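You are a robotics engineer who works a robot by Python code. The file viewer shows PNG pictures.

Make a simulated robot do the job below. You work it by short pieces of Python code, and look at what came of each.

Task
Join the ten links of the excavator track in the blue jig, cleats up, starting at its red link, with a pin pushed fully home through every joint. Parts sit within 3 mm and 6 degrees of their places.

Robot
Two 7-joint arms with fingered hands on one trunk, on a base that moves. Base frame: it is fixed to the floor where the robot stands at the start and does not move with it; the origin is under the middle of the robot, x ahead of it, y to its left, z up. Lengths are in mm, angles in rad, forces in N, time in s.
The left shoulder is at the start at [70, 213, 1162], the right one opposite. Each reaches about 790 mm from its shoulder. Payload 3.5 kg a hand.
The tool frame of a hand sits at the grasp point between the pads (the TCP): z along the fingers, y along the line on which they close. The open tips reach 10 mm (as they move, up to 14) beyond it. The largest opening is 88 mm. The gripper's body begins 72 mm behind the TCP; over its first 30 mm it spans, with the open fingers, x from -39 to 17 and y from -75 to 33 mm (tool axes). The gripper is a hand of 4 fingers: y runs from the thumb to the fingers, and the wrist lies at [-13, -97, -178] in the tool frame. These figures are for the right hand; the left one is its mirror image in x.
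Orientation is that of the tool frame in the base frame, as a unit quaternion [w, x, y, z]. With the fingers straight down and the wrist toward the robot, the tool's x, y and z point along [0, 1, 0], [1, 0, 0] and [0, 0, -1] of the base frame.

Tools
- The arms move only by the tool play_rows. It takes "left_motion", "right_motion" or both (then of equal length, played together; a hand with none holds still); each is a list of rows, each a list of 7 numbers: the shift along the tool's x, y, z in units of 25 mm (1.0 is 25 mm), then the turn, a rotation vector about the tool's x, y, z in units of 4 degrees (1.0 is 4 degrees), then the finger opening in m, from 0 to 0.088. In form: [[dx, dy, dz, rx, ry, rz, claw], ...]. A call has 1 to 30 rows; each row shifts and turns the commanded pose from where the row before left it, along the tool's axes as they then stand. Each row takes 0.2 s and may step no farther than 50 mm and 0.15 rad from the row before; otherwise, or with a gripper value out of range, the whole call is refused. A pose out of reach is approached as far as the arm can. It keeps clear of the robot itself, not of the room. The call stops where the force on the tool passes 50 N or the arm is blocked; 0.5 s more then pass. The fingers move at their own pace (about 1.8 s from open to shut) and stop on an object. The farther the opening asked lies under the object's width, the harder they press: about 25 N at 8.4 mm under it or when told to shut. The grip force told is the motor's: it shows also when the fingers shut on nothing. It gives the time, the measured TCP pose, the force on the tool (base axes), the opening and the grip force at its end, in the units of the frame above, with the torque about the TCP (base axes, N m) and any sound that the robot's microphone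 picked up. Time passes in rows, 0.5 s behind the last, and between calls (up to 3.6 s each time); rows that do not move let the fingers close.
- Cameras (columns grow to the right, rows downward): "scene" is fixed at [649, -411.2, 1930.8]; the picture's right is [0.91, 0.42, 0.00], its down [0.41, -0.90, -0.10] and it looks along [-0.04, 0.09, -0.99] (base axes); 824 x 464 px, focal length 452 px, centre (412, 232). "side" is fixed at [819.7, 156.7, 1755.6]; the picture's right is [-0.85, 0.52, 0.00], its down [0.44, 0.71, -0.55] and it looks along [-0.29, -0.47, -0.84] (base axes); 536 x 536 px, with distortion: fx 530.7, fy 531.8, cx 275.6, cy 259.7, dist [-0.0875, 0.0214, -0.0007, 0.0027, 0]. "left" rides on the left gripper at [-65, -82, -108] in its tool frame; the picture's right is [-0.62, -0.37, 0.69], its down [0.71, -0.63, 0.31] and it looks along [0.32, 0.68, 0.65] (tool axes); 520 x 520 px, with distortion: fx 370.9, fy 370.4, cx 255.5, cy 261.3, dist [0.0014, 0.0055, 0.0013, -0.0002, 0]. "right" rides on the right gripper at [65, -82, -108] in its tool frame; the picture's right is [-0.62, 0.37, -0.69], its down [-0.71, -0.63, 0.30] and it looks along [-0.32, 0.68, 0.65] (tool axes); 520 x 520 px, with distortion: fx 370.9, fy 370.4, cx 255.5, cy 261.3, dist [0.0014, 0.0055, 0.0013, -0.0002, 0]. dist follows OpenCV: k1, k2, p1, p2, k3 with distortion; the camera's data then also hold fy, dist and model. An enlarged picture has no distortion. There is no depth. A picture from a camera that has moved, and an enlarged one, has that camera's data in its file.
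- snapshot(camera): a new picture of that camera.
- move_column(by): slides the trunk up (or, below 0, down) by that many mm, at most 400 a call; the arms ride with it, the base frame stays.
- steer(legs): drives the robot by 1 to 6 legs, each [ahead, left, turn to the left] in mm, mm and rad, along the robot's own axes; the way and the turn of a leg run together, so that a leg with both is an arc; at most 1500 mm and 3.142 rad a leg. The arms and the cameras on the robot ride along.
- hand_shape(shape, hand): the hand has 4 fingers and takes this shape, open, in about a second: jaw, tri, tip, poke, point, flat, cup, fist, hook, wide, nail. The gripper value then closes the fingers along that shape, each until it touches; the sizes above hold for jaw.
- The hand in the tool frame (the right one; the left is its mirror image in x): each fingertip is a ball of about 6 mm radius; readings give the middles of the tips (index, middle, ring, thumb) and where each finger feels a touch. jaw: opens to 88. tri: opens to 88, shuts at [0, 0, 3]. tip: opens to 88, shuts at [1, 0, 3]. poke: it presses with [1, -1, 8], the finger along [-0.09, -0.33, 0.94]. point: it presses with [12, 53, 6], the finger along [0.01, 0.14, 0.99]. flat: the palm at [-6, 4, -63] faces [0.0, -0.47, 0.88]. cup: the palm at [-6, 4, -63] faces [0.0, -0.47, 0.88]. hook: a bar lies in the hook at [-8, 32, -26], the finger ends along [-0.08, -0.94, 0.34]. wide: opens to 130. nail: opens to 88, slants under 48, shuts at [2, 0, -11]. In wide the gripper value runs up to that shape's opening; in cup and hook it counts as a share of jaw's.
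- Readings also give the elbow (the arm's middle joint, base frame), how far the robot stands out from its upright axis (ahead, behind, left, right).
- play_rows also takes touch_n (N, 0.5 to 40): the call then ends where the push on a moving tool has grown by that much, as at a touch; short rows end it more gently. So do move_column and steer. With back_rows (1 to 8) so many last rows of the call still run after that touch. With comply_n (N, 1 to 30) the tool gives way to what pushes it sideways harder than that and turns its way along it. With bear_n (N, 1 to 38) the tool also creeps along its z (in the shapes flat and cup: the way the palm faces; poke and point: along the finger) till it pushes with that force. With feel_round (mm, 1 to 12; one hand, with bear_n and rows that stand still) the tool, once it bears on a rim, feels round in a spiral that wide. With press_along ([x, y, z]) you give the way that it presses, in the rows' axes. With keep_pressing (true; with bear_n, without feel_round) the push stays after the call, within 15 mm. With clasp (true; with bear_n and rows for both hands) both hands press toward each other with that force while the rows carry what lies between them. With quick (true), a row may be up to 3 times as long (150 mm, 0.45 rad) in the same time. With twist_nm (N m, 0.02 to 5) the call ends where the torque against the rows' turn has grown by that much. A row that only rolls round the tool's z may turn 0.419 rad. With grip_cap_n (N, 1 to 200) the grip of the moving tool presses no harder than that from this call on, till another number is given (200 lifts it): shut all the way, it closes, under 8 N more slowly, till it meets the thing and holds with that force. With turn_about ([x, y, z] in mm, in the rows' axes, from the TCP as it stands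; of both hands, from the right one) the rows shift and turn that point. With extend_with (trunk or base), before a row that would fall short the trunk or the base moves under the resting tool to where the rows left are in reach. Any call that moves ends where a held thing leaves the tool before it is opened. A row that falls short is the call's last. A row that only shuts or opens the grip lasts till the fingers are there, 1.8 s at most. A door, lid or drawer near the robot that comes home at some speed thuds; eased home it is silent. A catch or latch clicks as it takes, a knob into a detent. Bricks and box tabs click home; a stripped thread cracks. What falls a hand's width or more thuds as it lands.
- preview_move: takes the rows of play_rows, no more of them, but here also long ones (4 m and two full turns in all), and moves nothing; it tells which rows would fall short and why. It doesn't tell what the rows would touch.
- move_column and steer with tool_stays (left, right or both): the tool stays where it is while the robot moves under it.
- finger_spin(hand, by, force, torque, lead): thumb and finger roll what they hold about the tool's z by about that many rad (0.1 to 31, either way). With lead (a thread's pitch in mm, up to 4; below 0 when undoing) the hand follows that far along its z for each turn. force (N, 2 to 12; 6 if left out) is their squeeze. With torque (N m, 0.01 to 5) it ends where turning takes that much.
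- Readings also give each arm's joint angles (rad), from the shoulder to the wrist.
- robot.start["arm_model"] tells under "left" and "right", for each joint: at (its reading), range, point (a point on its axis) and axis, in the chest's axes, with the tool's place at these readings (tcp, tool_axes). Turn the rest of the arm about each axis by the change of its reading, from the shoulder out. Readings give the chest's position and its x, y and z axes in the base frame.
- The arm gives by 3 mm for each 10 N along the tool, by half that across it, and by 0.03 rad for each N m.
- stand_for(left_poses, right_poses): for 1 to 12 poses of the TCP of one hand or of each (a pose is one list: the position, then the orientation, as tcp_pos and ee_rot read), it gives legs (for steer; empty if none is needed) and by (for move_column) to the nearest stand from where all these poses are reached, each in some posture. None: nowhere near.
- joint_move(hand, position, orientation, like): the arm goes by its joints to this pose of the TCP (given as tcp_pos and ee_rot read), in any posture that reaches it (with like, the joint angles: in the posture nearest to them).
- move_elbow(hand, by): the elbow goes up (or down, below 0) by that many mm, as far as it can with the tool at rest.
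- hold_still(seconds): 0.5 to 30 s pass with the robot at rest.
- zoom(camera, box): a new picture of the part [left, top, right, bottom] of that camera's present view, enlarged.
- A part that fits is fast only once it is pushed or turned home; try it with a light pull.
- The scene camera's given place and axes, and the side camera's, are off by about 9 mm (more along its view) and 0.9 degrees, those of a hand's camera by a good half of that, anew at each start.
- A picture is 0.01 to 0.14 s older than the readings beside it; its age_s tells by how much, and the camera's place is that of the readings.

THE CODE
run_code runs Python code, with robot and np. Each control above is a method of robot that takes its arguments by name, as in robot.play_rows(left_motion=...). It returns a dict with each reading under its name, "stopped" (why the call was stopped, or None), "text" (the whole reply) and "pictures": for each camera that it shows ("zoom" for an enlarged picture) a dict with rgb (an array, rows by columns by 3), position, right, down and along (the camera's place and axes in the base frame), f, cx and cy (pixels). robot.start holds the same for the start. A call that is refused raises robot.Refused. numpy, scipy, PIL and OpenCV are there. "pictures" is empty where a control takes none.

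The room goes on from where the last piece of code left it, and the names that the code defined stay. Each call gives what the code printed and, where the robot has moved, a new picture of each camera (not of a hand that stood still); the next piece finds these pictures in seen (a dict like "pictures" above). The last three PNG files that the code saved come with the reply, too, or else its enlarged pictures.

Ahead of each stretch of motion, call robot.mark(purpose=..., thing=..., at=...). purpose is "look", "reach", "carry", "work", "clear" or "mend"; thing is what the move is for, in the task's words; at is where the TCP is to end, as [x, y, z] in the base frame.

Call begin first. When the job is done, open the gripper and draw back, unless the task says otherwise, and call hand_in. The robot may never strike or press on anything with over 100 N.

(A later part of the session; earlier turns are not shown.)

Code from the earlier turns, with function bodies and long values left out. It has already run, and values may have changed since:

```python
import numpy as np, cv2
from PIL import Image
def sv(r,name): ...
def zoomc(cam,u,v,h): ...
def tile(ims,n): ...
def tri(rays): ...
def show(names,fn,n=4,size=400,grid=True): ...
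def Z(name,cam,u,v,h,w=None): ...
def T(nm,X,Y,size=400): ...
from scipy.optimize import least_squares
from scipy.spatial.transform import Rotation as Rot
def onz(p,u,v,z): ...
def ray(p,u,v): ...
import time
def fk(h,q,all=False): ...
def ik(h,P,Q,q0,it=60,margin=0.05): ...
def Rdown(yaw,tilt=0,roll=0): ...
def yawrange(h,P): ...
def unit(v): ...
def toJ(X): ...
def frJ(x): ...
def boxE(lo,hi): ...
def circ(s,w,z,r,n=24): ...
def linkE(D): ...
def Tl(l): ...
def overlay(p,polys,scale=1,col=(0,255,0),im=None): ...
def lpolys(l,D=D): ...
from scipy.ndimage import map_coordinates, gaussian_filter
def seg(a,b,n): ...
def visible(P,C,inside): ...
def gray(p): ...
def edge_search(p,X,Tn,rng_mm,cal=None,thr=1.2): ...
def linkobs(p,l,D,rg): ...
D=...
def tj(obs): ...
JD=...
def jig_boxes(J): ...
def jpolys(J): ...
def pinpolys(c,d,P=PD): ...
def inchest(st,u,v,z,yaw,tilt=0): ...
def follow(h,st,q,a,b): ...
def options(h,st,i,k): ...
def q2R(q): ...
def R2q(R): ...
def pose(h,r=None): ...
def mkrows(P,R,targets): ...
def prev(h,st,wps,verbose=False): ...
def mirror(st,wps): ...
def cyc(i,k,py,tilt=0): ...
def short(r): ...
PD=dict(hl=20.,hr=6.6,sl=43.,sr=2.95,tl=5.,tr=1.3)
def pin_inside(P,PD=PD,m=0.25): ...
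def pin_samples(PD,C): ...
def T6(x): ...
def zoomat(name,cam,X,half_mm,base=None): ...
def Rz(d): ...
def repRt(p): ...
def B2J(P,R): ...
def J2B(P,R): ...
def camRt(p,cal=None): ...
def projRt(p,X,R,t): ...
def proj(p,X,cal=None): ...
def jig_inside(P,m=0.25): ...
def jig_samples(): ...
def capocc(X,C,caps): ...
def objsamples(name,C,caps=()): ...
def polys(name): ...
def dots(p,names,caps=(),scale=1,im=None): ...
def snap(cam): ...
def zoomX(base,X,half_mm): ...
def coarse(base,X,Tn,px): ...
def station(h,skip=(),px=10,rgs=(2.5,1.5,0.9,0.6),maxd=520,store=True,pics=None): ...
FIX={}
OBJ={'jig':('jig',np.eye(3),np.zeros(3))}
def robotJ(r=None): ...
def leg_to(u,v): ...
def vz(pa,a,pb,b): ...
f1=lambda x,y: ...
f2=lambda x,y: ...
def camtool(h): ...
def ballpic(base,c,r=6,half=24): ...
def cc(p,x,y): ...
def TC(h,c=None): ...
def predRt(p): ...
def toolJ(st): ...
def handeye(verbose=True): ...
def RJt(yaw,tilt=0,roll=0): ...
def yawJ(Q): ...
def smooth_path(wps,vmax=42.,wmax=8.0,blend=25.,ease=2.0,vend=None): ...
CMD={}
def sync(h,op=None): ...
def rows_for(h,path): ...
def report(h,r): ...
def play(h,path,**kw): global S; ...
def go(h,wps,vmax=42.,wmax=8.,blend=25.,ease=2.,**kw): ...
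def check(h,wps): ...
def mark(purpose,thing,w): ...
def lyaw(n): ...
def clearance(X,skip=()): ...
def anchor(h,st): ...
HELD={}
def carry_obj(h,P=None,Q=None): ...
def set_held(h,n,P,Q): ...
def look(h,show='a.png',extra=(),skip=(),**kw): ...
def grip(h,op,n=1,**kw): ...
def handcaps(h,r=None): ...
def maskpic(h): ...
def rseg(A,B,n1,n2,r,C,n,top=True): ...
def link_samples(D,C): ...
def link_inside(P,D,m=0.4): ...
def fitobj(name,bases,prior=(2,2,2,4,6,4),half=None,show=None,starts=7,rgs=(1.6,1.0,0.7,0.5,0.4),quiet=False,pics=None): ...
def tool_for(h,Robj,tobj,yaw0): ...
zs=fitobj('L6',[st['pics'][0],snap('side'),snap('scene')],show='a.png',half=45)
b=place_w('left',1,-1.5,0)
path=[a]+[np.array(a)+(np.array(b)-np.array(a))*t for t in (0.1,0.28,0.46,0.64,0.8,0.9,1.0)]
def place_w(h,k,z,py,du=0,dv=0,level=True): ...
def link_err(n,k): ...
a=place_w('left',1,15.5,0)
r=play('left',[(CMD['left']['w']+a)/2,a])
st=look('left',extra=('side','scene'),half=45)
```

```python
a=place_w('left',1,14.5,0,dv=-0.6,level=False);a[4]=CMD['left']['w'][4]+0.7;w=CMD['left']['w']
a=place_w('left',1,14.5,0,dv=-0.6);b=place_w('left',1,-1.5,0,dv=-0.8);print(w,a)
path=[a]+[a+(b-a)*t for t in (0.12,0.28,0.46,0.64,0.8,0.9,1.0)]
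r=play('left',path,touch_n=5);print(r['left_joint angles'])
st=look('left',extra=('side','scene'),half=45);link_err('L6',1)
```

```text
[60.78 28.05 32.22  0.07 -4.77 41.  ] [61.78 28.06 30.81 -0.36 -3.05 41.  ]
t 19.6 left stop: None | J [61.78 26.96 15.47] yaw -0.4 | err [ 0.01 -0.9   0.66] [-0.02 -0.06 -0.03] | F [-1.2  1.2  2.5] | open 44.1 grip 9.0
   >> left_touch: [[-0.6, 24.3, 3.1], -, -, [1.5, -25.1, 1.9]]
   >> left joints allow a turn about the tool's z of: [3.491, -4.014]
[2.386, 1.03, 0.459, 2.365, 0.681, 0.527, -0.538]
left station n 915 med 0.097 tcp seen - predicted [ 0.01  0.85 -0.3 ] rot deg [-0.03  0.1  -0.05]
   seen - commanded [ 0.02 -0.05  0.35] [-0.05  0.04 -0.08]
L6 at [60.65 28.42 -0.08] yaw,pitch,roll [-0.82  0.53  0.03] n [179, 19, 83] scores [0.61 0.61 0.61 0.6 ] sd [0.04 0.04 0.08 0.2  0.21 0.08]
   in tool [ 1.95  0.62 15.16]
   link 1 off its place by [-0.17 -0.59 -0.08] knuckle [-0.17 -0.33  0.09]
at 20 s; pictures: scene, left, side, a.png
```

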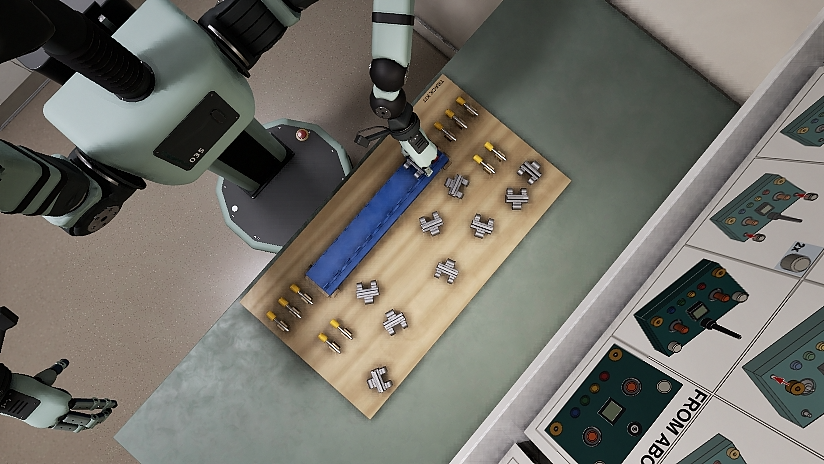

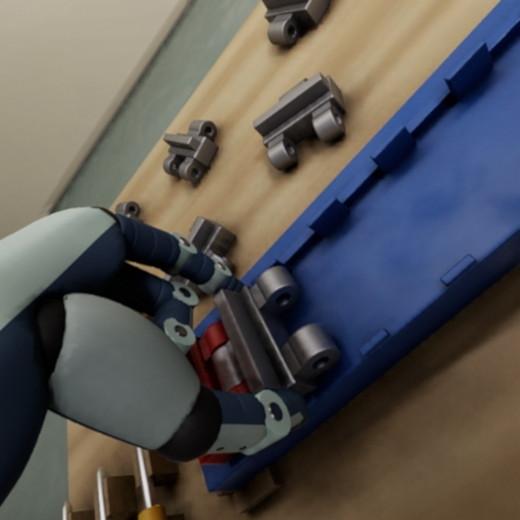

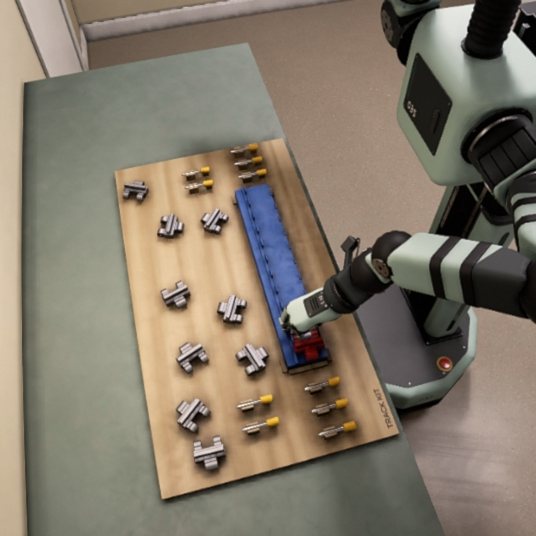

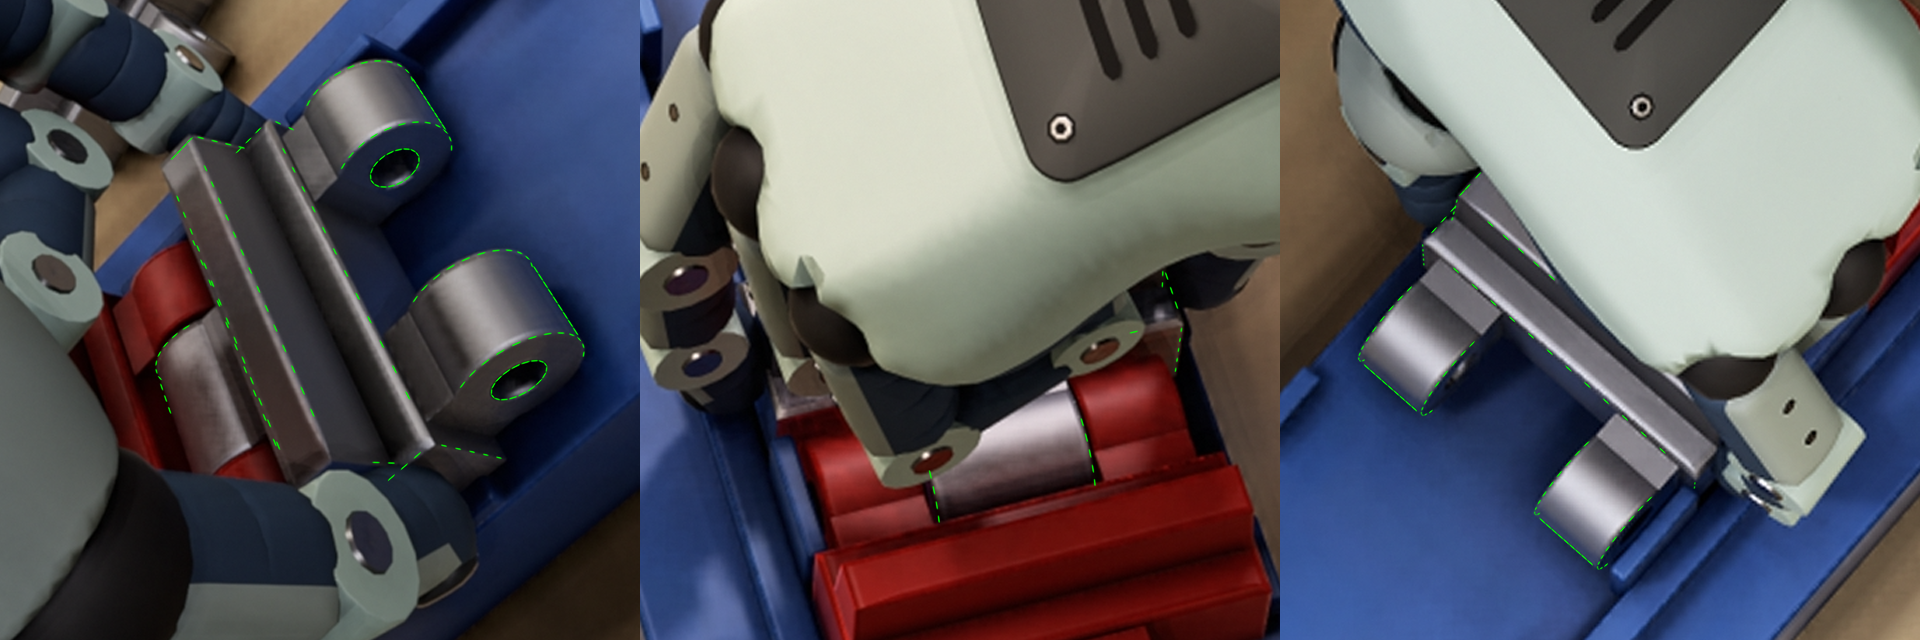

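```python
HELD.pop('left');w=CMD['left']['w'].copy()
mark('clear','track link 1',[w[0],w[1],45])
r=grip('left',60)
t=OBJ['P0'][2];PG=12.0
g=[t[0],t[1]-PG,t[2]+3.0,-90,0,26]
mark('reach','pin 1',g)
r=go('left',[[w[0],w[1],48,w[3],w[4],60],[g[0],g[1],45,-90,0,26],g],vmax=30,blend=18)
print(r['left_fingertips'],r['left_joint angles'])
st=look('left',skip=['L6']);P,Q=toolJ(st);print('pin in tool',Q.T@(t-P))
zs=fitobj('L6',[st['pics'][0],snap('side'),snap('scene')],prior=(1,1,.3,1,1,2),show='b.png');link_err('L6',1)
```

```text
t 21.0 left stop: None | J [62.35 27.87 15.17] yaw -0.4 | err [0.55 0.06 0.  ] [-0.02 -0.06  0.05] | F [0.96 0.61 0.5 ] | open 60.9 grip 0.0
   >> left joints allow a turn about the tool's z of: [3.491, -4.014]
t 24.7 left stop: None | J [-45.87   1.44  -2.88] yaw -89.9 | err [ 0.1  -0.57 -0.47] [-0.09 -0.24  0.15] | F [0.22 1.01 0.3 ] | open 24.1 grip 0.1
   >> left joints allow a turn about the tool's z of: [1.745, -1.92]
[[0.2, 19.3, 3.5], [7.6, -3.4, -40.2], [20.6, -6.2, -46.7], [0.2, -18.9, 2.2]] [2.346, 1.145, 0.332, 1.667, 0.679, -0.824, -2.548]
left station n 635 med 0.091 tcp seen - predicted [-0.76  2.07 -0.4 ] rot deg [ 0.29 -0.11 -0.06]
   seen - commanded [-0.66  1.5  -0.88] [ 0.21 -0.35  0.09]
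pin in tool [10.49  0.66  2.17]
L6 at [60.43 28.44 -0.32] yaw,pitch,roll [-0.58  0.14 -0.06] n [74, 166, 166] scores [0.64 0.64 0.64 0.64] sd [0.03 0.03 0.05 0.14 0.14 0.06]
   link 1 off its place by [-0.45 -0.55 -0.32] knuckle [-0.45 -0.37 -0.27]
at 25 s; pictures: scene, left, side, a.png, b.png
```

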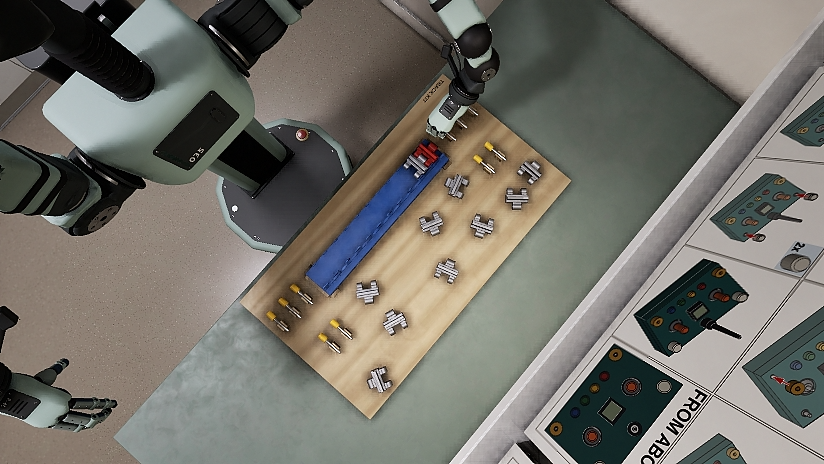

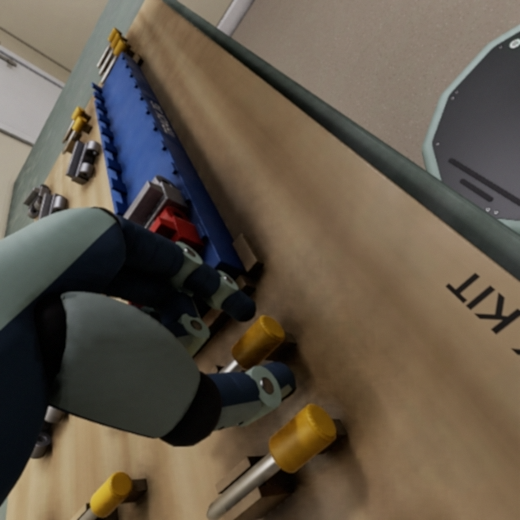

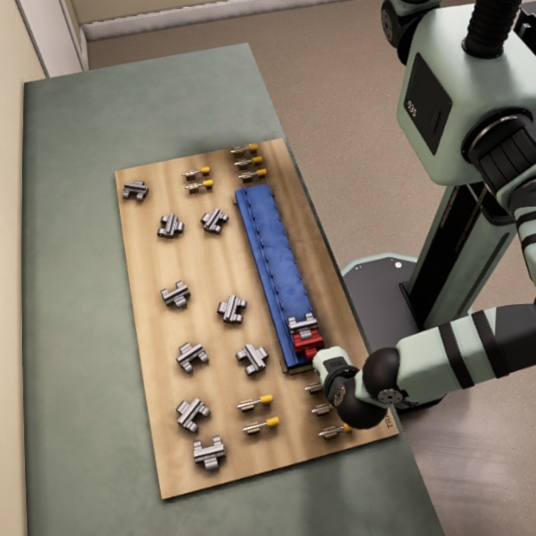

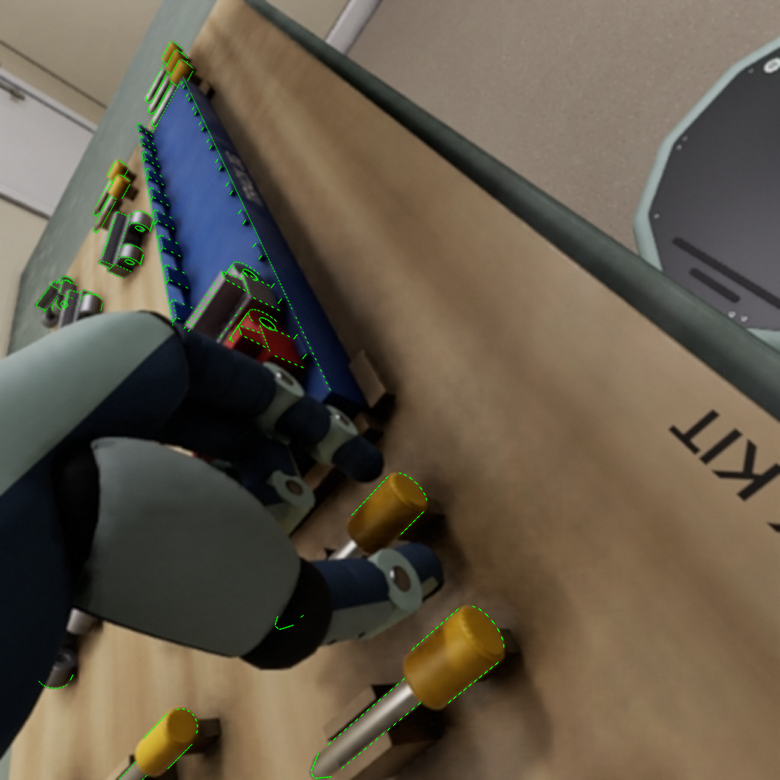

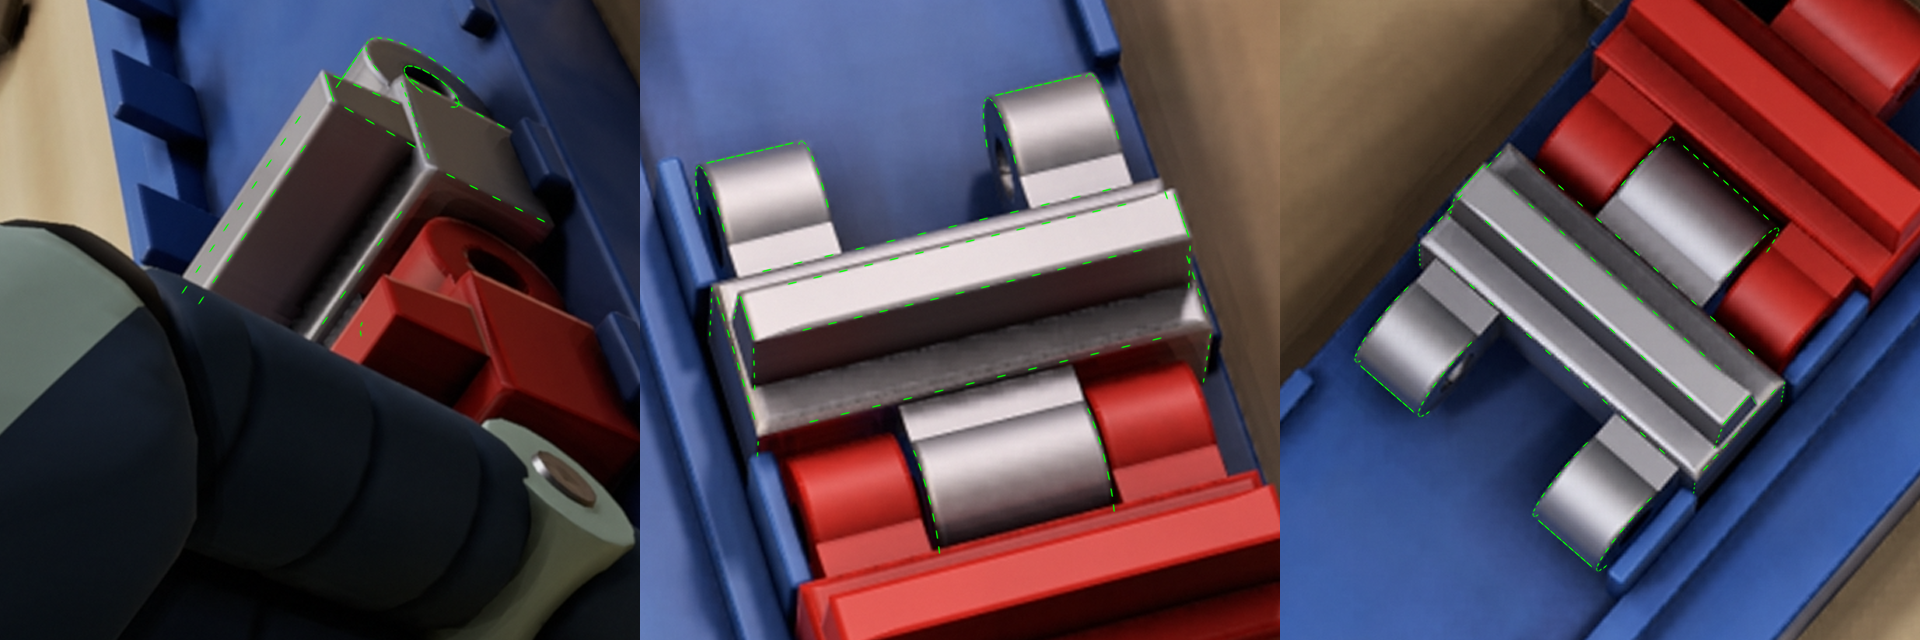

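```python
r=play('left',[[*g[:5],20],[*g[:5],0],[*g[:5],0],[*g[:5],0],[*g[:5],0]]);print(r['left_fingertips'])
st=station('left',skip=['P0']);anchor('left',st)
zs=fitobj('P0',[st['pics'][0],snap('side'),snap('scene')],prior=(1.5,1.5,1,.01,4,4),show='a.png',half=45);set_held('left','P0',*toolJ(st))
```

```text
t 26.8 left stop: None | J [-44.82   0.07  -3.18] yaw -89.9 | err [ 1.15 -1.94 -0.78] [-0.35 -0.04  0.15] | F [-1.13  0.28  0.3 ] | open 7.6 grip 25.0
   >> left_touch: [[-0.9, 4.4, 3.1], -, -, [-0.3, -7.9, 2.3]]
   >> left joints allow a turn about the tool's z of: [1.745, -1.92]
[[-0.9, 6.1, 2.8], [7.0, -3.3, -45.8], [21.0, -6.6, -52.2], [0.1, -11.3, 1.3]]
left station n 686 med 0.096 tcp seen - predicted [-0.89  2.31  1.35] rot deg [0.2  0.04 0.01]
   seen - commanded [0.25 0.37 0.58] [-0.15  0.    0.16]
P0 at [-46.22  14.08  -5.6 ] yaw,pitch,roll [88.98 -0.58  0.01] n [20, 36, 30] scores [0.53 0.53 0.52 0.51] sd [0.11 0.17 0.23 0.01 0.35 0.25]
   in tool [11.71 -0.47  3.74]
at 27 s; pictures: scene, left, side, a.png
```

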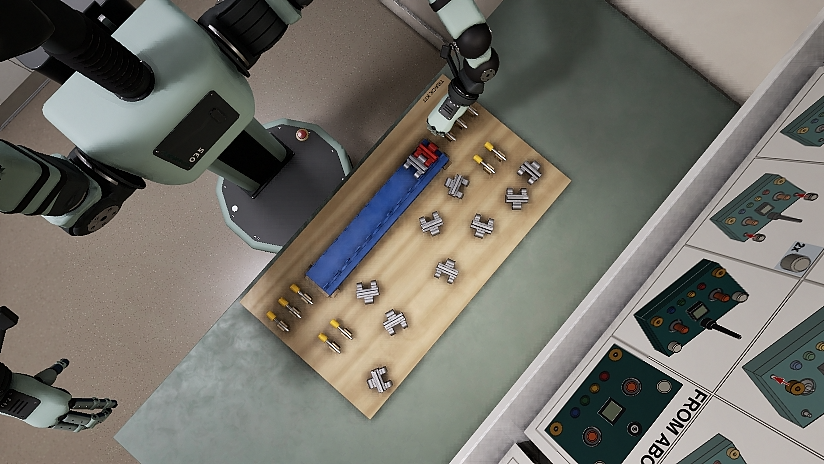

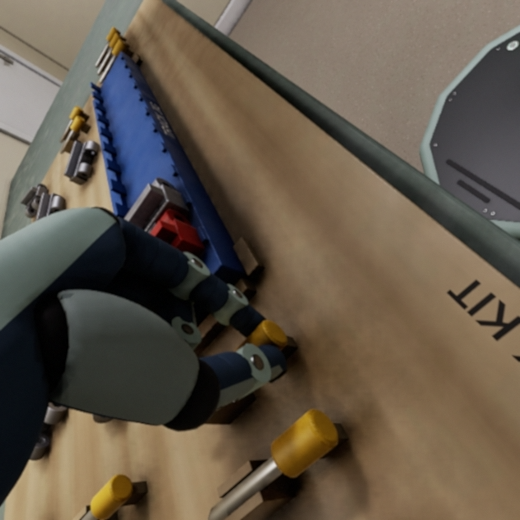

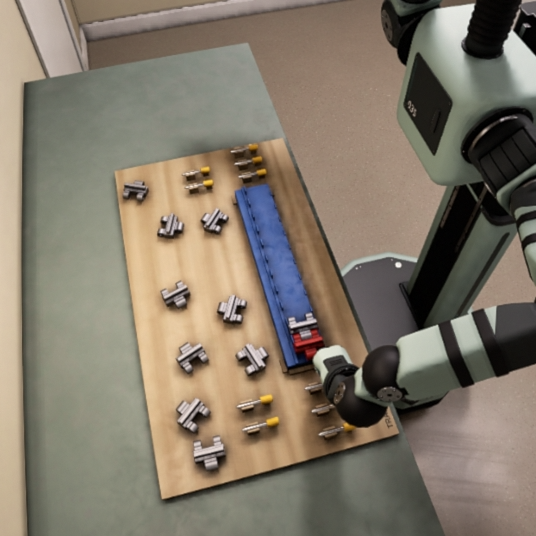

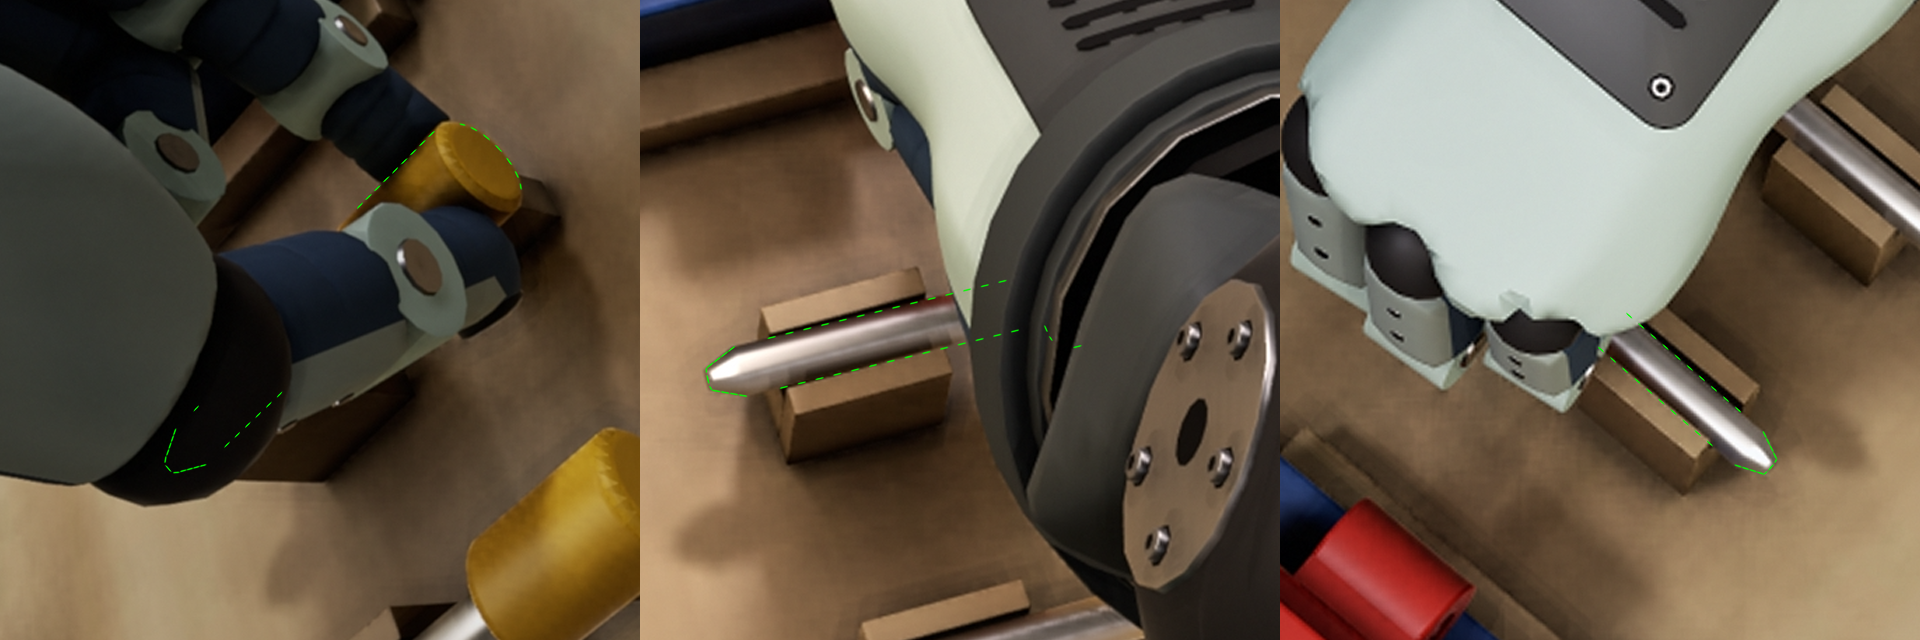

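```python
def hole(k,prev):
    _,R,t=OBJ[prev];return t+R@[D['p'],-D['f1'],D['kz']],R[:,1]
def pin_w(h,H,ax,depth,yaw0,align=1.0):
    """tool waypoint that puts the pin's tip `depth` mm into the hole at H"""
    n,Rr,tr=HELD[h];w=CMD[h]['w']
    def f(x): d=RJt(x[0],x[1])@Rr[:,0];return (d-ax)[[0,2]]
    y,tl=least_squares(f,[yaw0,0]).x;y=yaw0+(y-yaw0)*align;tl*=align;Q=RJt(y,tl)
    return np.array([*(H+ax*depth-Q@(tr+Rr[:,0]*PD['sl'])),y,tl,w[5]])
def pin_err(n,H,ax):
    _,R,t=OBJ[n];tip=t+R[:,0]*PD['sl'];e=tip-H;d=R[:,0]
    print('   tip - hole',e,'head gap %.2f'%((H-t)@ax),'axis off (u,z) deg',np.degrees((d-ax)[[0,2]]));return e
AX=np.array([0,1.,0]);H1=hole(1,'red')[0];print(H1)
w=CMD['left']['w'].copy();a=pin_w('left',H1,AX,-4,-90,0)
mark('carry','pin 1',a)
r=go('left',[[w[0],w[1],20,w[3],0,0],[w[0]+12,a[1]-12,18,-90,0,0],[a[0],a[1]-14,a[2],-90,0,0],a],vmax=22,blend=14)
print(r['left_fingertips'],r['left_joint angles'])
st=look('left',extra=('side','scene'),half=45,prior=(1,1.5,1.5,.01,8,8));pin_err('P0',H1,AX)
```

```text
[42.76  6.94  8.39]
t 29.3 left stop: None | J [ 42.68 -53.03  12.76] yaw -90.2 | err [ 0.33 -1.59  1.17] [-0.23 -0.03 -0.19] | F [0.16 0.15 0.7 ] | open 7.6 grip 24.6
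   >> left_touch: [[-2.3, 5.1, 2.7], -, -, [-4.9, -7.5, 3.0]]
   >> left joints allow a turn about the tool's z of: [1.571, -1.047]
[[-0.9, 6.1, 2.8], [6.8, -1.8, -49.8], [21.3, -2.4, -54.3], [-4.1, -10.3, 2.1]] [2.52, 1.279, 0.36, 2.105, 0.754, -0.543, -2.318]
left station n 364 med 0.139 tcp seen - predicted [-1.01  0.99 -1.63] rot deg [ 0.26  0.02 -0.1 ]
   seen - commanded [-0.68 -0.6  -0.46] [ 0.02 -0.   -0.29]
P0 at [ 38.72 -40.65   9.46] yaw,pitch,roll [90.59 -1.21 -0.03] n [23, 24, 20] scores [0.26 0.23 0.21 0.21] sd [0.1  0.15 0.27 0.01 0.48 0.24]
   in tool [11.37 -3.01  1.67]
   tip - hole [-4.48 -4.93  1.97] head gap 47.59 axis off (u,z) deg [-0.59  1.21]
at 29 s; pictures: scene, left, side, a.png
```

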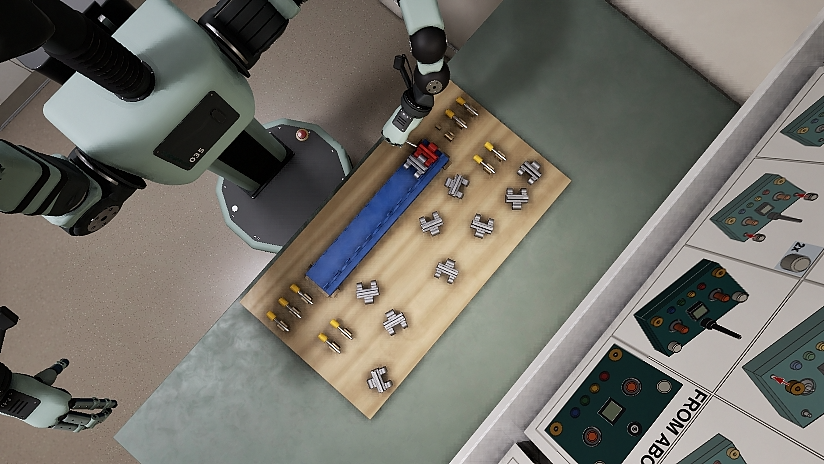

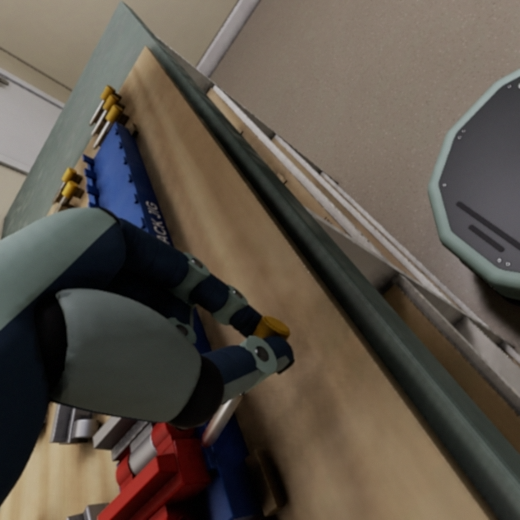

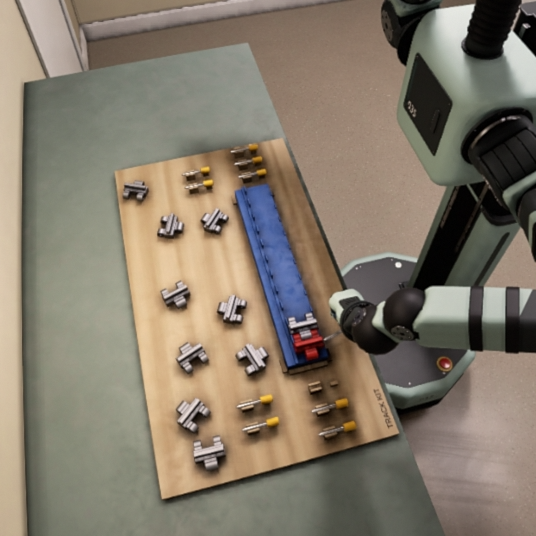

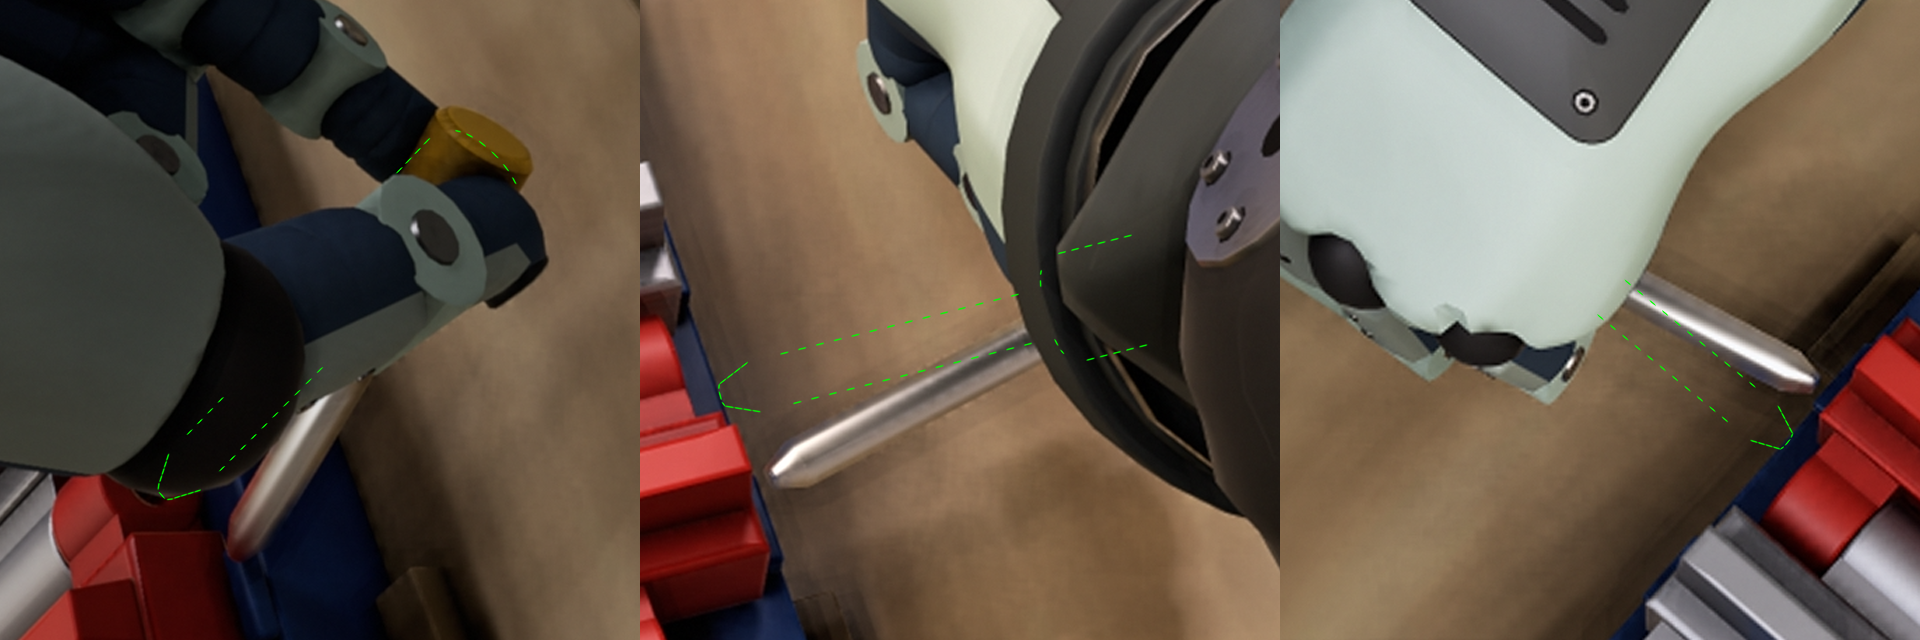

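```python
lib7=r'''
def gradimg(p):
    if 'G' not in p:
        sg=max(1.0,0.35*p['f']/np.linalg.norm(camRt(p)[1]-[200,0,0]) if p['cam'] in FIX else 1.5)
        p['G']=[np.gradient(gaussian_filter(g,sg)) for g in gray(p)]
    return p['G']
def edge_score(p,X,Tn):
    q=proj(p,X);t=proj(p,X+Tn*.3)-q;t/=np.linalg.norm(t,axis=1)[:,None]+1e-9;H,W=p['rgb'].shape[:2]
    i=np.clip(np.round(q[:,1]-.5).astype(int),0,H-1);j=np.clip(np.round(q[:,0]-.5).astype(int),0,W-1);G=gradimg(p)
    a=np.sqrt(sum((-g[1][i,j]*t[:,1]+g[0][i,j]*t[:,0])**2 for g in G));b=np.sqrt(sum((g[1][i,j]*t[:,0]+g[0][i,j]*t[:,1])**2 for g in G))
    return np.sqrt(np.maximum(a-2*b,0)).sum()
def fitpin(n,bases,rng=(22,16),show='a.png',piv=-12.,prior=(1.5,1.5,1.5,.01,3,3)):
    ty,R0,t0=OBJ[n];c=t0+R0[:,0]*piv;zs=[z for z in(zoomX(b,t0+R0[:,0]*14,46) for b in bases) if z is not None];caps=handcaps('left')+handcaps('right')
    SM=[]
    for p in zs:
        P,Tn=pin_samples(PD,(camRt(p)[1]-t0)@R0);k=(P[:,0]>14)|((P[:,0]<-12)&(p['cam'] not in FIX));SM.append((p,P[k],Tn[k]))
    out=[]
    for a in np.arange(-rng[0],rng[0]+.1,0.75):
        for b in np.arange(-rng[1],rng[1]+.1,0.75):
            R=R0@Rot.from_euler('ZY',[a,b],degrees=True).as_matrix();t=c-R[:,0]*piv
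            out.append((sum(edge_score(p,P@R.T+t,Tn@R.T) for p,P,Tn in SM),a,b,R,t))
    out.sort(key=lambda o:-o[0]);print('   coarse',[(round(o[0]),float(o[1]),float(o[2])) for o in out[:3]])
    OBJ[n]=(ty,out[0][3],out[0][4]);return fitobj(n,bases,prior=prior,pics=zs,show=show)
'''
open('lib7.txt','w').write(lib7);exec(lib7)
P,Q=toolJ(st);OBJ['P0']=('pin',Rz(90),P+Q@[11,-2,2.5])
zs=fitpin('P0',[st['pics'][0],snap('side'),snap('scene')]);set_held('left','P0',P,Q);pin_err('P0',H1,AX)
```

```text
coarse [(155, 14.0, 2.75), (145, 14.0, 3.5), (145, 12.5, 5.0)]
P0 at [ 35.83 -41.49   8.29] yaw,pitch,roll [101.62   4.05  -0.14] n [40, 40, 26] scores [0.51 0.48 0.46 0.45] sd [0.09 0.12 0.19 0.01 0.31 0.2 ]
   in tool [10.52 -5.9   2.84]
   tip - hole [-15.51  -6.73  -3.11] head gap 48.43 axis off (u,z) deg [-11.51  -4.05]
at 29 s; pictures: a.png
```

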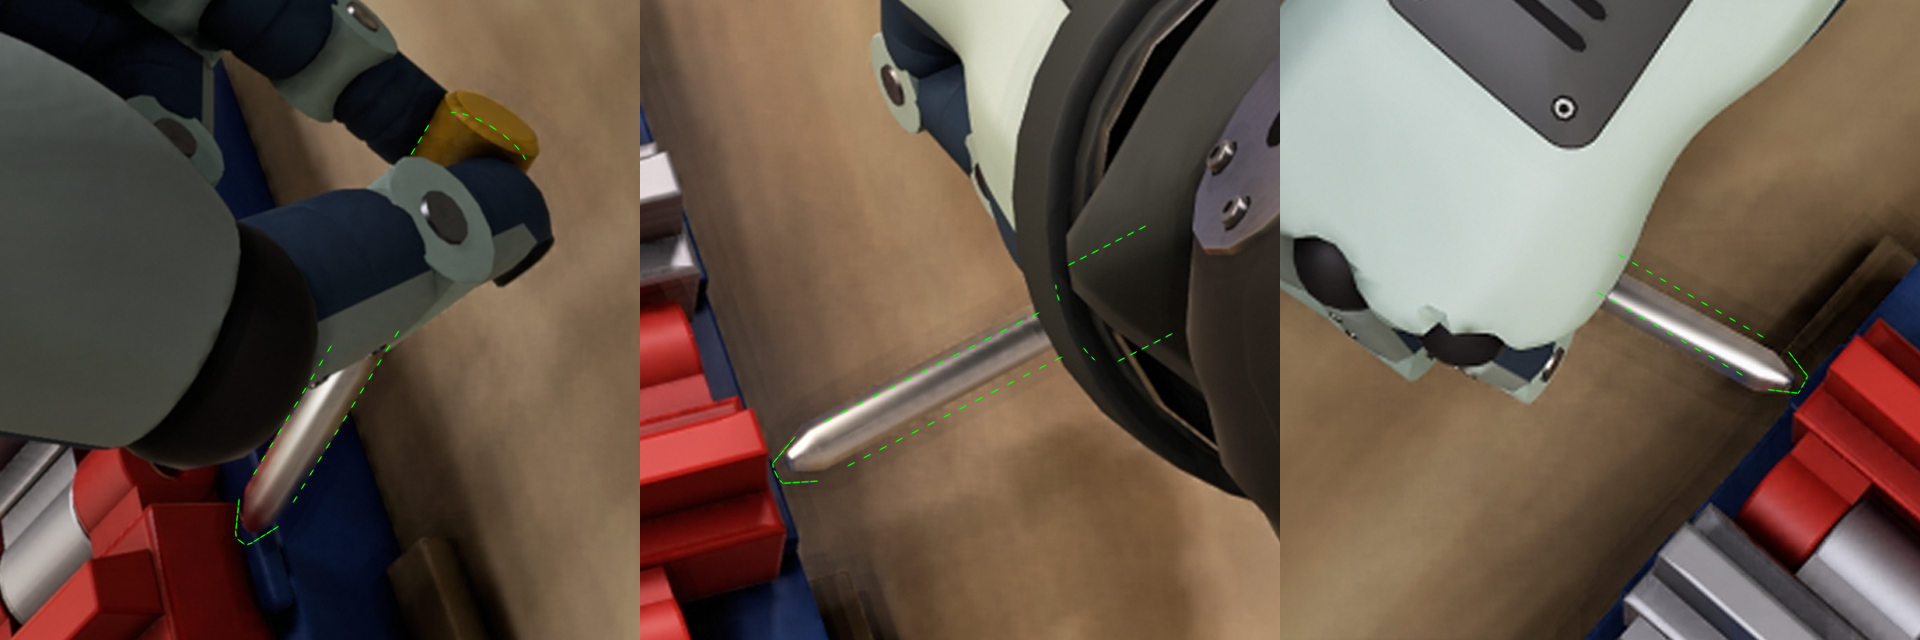

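```python
def feats(p):
    if 'F' not in p:
        L_=np.log(p['rgb'].astype(np.float32)+12);p['F']=[L_[...,0]-L_[...,2],1.5*(L_[...,1]-0.5*(L_[...,0]+L_[...,2])),0.22*L_.mean(2)]
    return p['F']
ims=[];ims2=[]
for p in zs:
    F=feats(p);G=np.sqrt(sum(sum(x**2 for x in np.gradient(gaussian_filter(f,1.3))) for f in F));h,w=G.shape
    c=lambda a:a[h//2-230:h//2+230,w//2-230:w//2+230]
    ims.append(np.repeat(np.clip(c(np.sqrt(G))*900,0,255).astype(np.uint8)[...,None],3,2));ims2.append(c(p['rgb']))
Image.fromarray(cv2.resize(tile(ims2+ims,3),None,fx=1.3,fy=1.3,interpolation=cv2.INTER_CUBIC)).save('a.png')
```

```text
at 29 s; pictures: a.png
```

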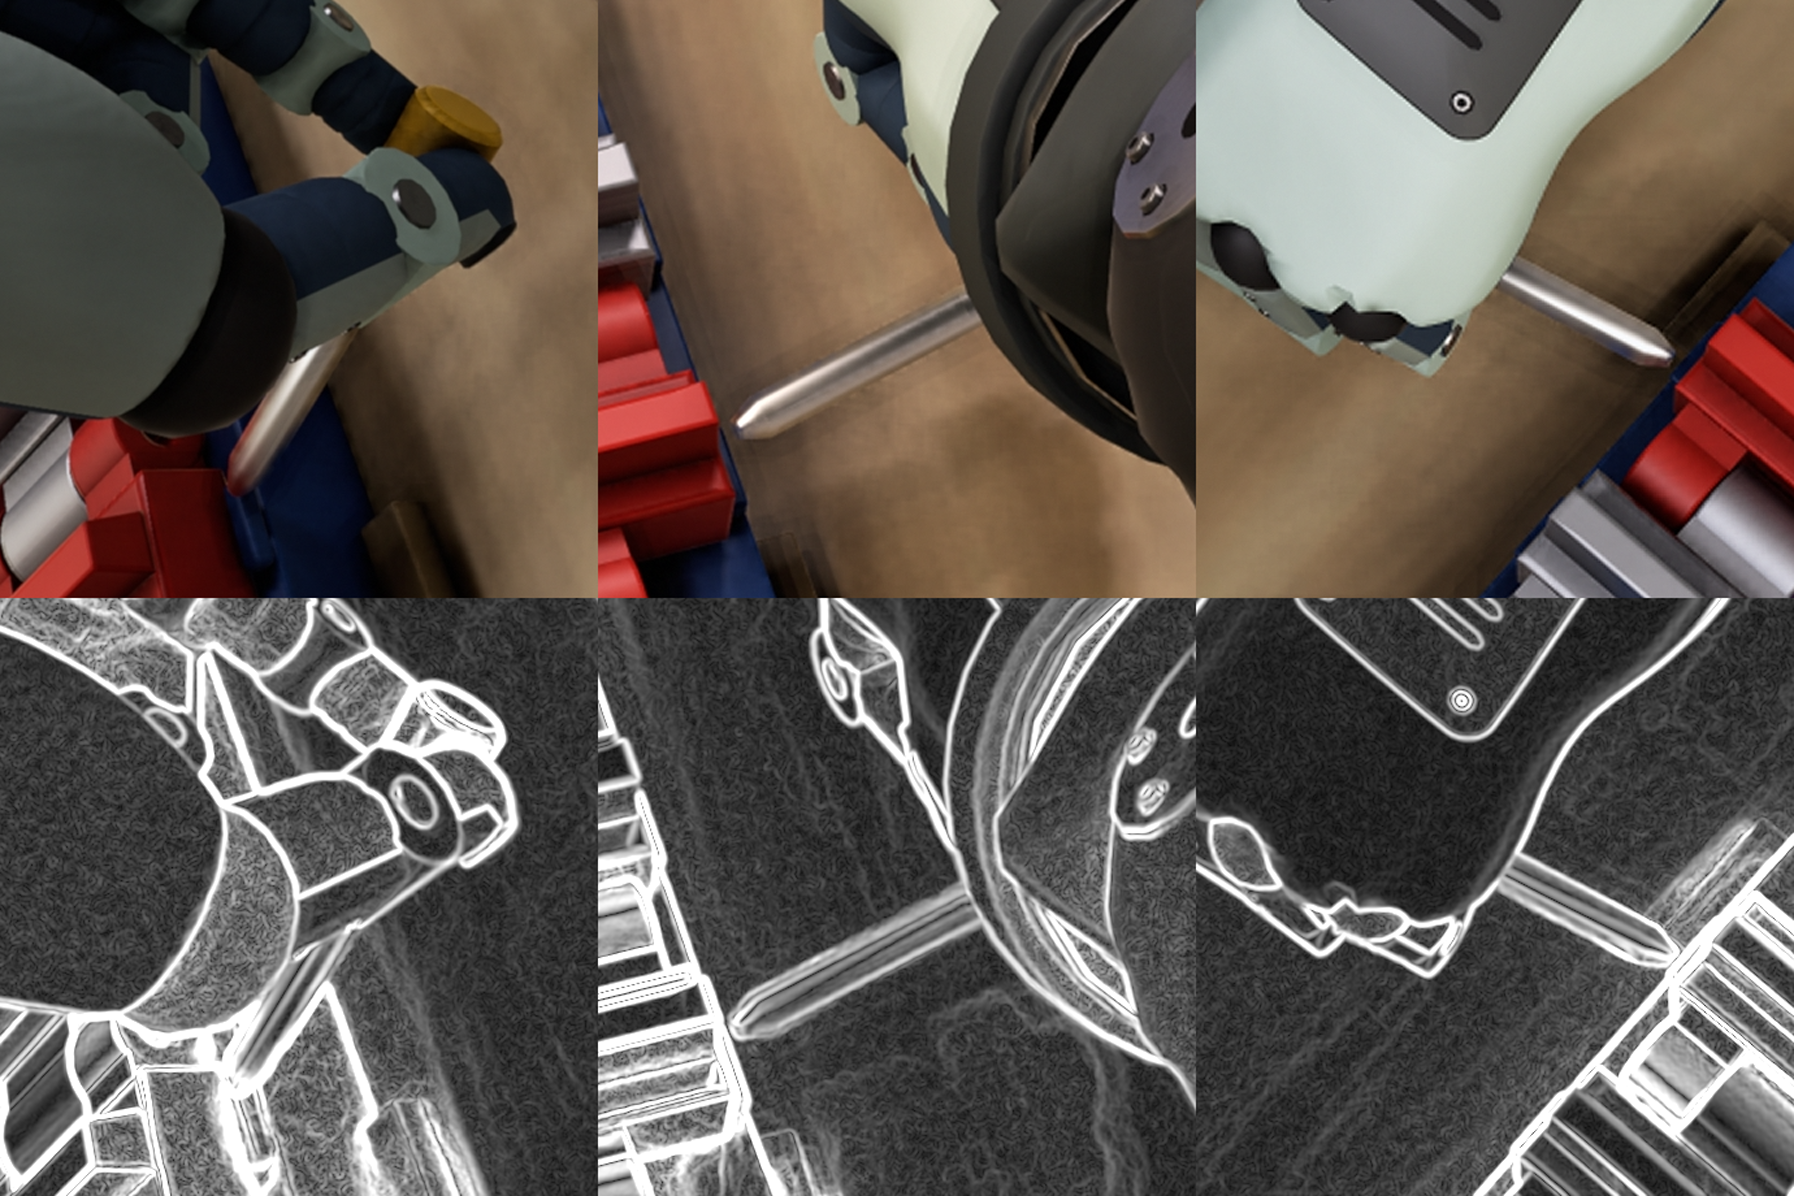

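```python
lib8=r'''
from scipy.optimize import differential_evolution, minimize
def cgrad(p,sg):
    if ('CG',sg) not in p:
        G=[np.gradient(gaussian_filter(f,sg)) for f in feats(p)]
        p[('CG',sg)]=np.stack([sum(g[1]**2 for g in G),sum(g[0]*g[1] for g in G),sum(g[0]**2 for g in G)],-1).astype(np.float32)*sg**2
    return p[('CG',sg)]
def cscore(p,X,Tn,sg):
    q=proj(p,X);t=proj(p,X+Tn*.3)-q;t/=np.linalg.norm(t,axis=1)[:,None]+1e-9
    M=cv2.remap(cgrad(p,sg),(q[:,0]-.5).astype(np.float32)[None],(q[:,1]-.5).astype(np.float32)[None],cv2.INTER_LINEAR)[0]
    a=np.sqrt(np.maximum(M[:,0]*t[:,1]**2-2*M[:,1]*t[:,0]*t[:,1]+M[:,2]*t[:,0]**2,0));b=np.sqrt(np.maximum(M[:,0]*t[:,0]**2+2*M[:,1]*t[:,0]*t[:,1]+M[:,2]*t[:,1]**2,0))
    x=np.maximum(a-1.5*b,0);return (x/(x+0.06))
def fitpin(n,bases,rng=(3,3,3,20,14),show='a.png',piv=-12.,half=46,quiet=False):
    ty,R0,t0=OBJ[n];c=t0+R0[:,0]*piv;zs=[z for z in(zoomX(b,t0+R0[:,0]*14,half) for b in bases) if z is not None];caps=handcaps('left')+handcaps('right');rng=np.array(rng,float)
    def mk(x):
        R=R0@Rot.from_euler('ZY',x[3:],degrees=True).as_matrix();return R,c+R0@x[:3]-R[:,0]*piv
    def samples(strict):
        SM=[];_,R,t=OBJ[n]
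        for p in zs:
            P,Tn=objsamples(n,camRt(p)[1],caps if strict else ())
            if not strict:
                k=(P[:,0]>10)|((P[:,0]<-12)&(p['cam'] not in FIX))|(len(caps)==0)|(n not in [v[0] for v in HELD.values()]);P,Tn=P[k],Tn[k]
            if len(P):SM.append((p,P,Tn))
        return SM
    def f(x,SM,sg):
        R,t=mk(x);return -sum(cscore(p,P@R.T+t,Tn@R.T,sg).sum() for p,P,Tn in SM)+0.5*((x/rng)**2).sum()
    SM=samples(False);best=None
    for seed in(0,1):
        s=differential_evolution(f,[(-a,a) for a in rng],args=(SM,2.0),popsize=16,maxiter=70,tol=0.003,seed=seed,polish=False,x0=np.zeros(5))
        if best is None or s.fun<best.fun:best=s
    OBJ[n]=(ty,*mk(best.x));SM=samples(True)
    s=minimize(f,best.x,args=(SM,1.2),method='Nelder-Mead',options=dict(xatol=0.01,fatol=0.01,initial_simplex=best.x+np.r_[np.zeros((1,5)),np.eye(5)*0.25]))
    R,t=mk(s.x);OBJ[n]=(ty,R,t)
    if not quiet:print(n,'at',t,'dir',np.degrees(R[:,0][[0,2]]),'x',s.x,'scores',[(len(P),round(float(cscore(p,P@R.T+t,Tn@R.T,1.2).mean()),2)) for p,P,Tn in SM])
    if show:
        ims=[]
        for p in zs:
            im=dots(p,[n],caps,1.4);h,w=im.shape[:2];ims.append(im[h//2-320:h//2+320,w//2-320:w//2+320])
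        Image.fromarray(np.hstack(ims)).save(show)
    return zs
'''
open('lib8.txt','w').write(lib8);exec(lib8)
t0=time.time();zs=fitpin('P0',[st['pics'][0],snap('side'),snap('scene')],rng=(4,3,3,6,6));set_held('left','P0',P,Q);pin_err('P0',H1,AX);print(time.time()-t0)
```

```text
P0 at [ 38.51 -42.47   6.13] dir [-13.91  -2.03] x [-1.33 -2.93 -2.69  2.43 -2.02] scores [(43, 0.56), (52, 0.15), (31, 0.5)]
   in tool [ 9.55 -3.21  5.  ]
   tip - hole [-14.61  -8.04  -3.77] head gap 49.41 axis off (u,z) deg [-13.91  -2.03]
5.012866020202637
at 29 s; pictures: a.png
```

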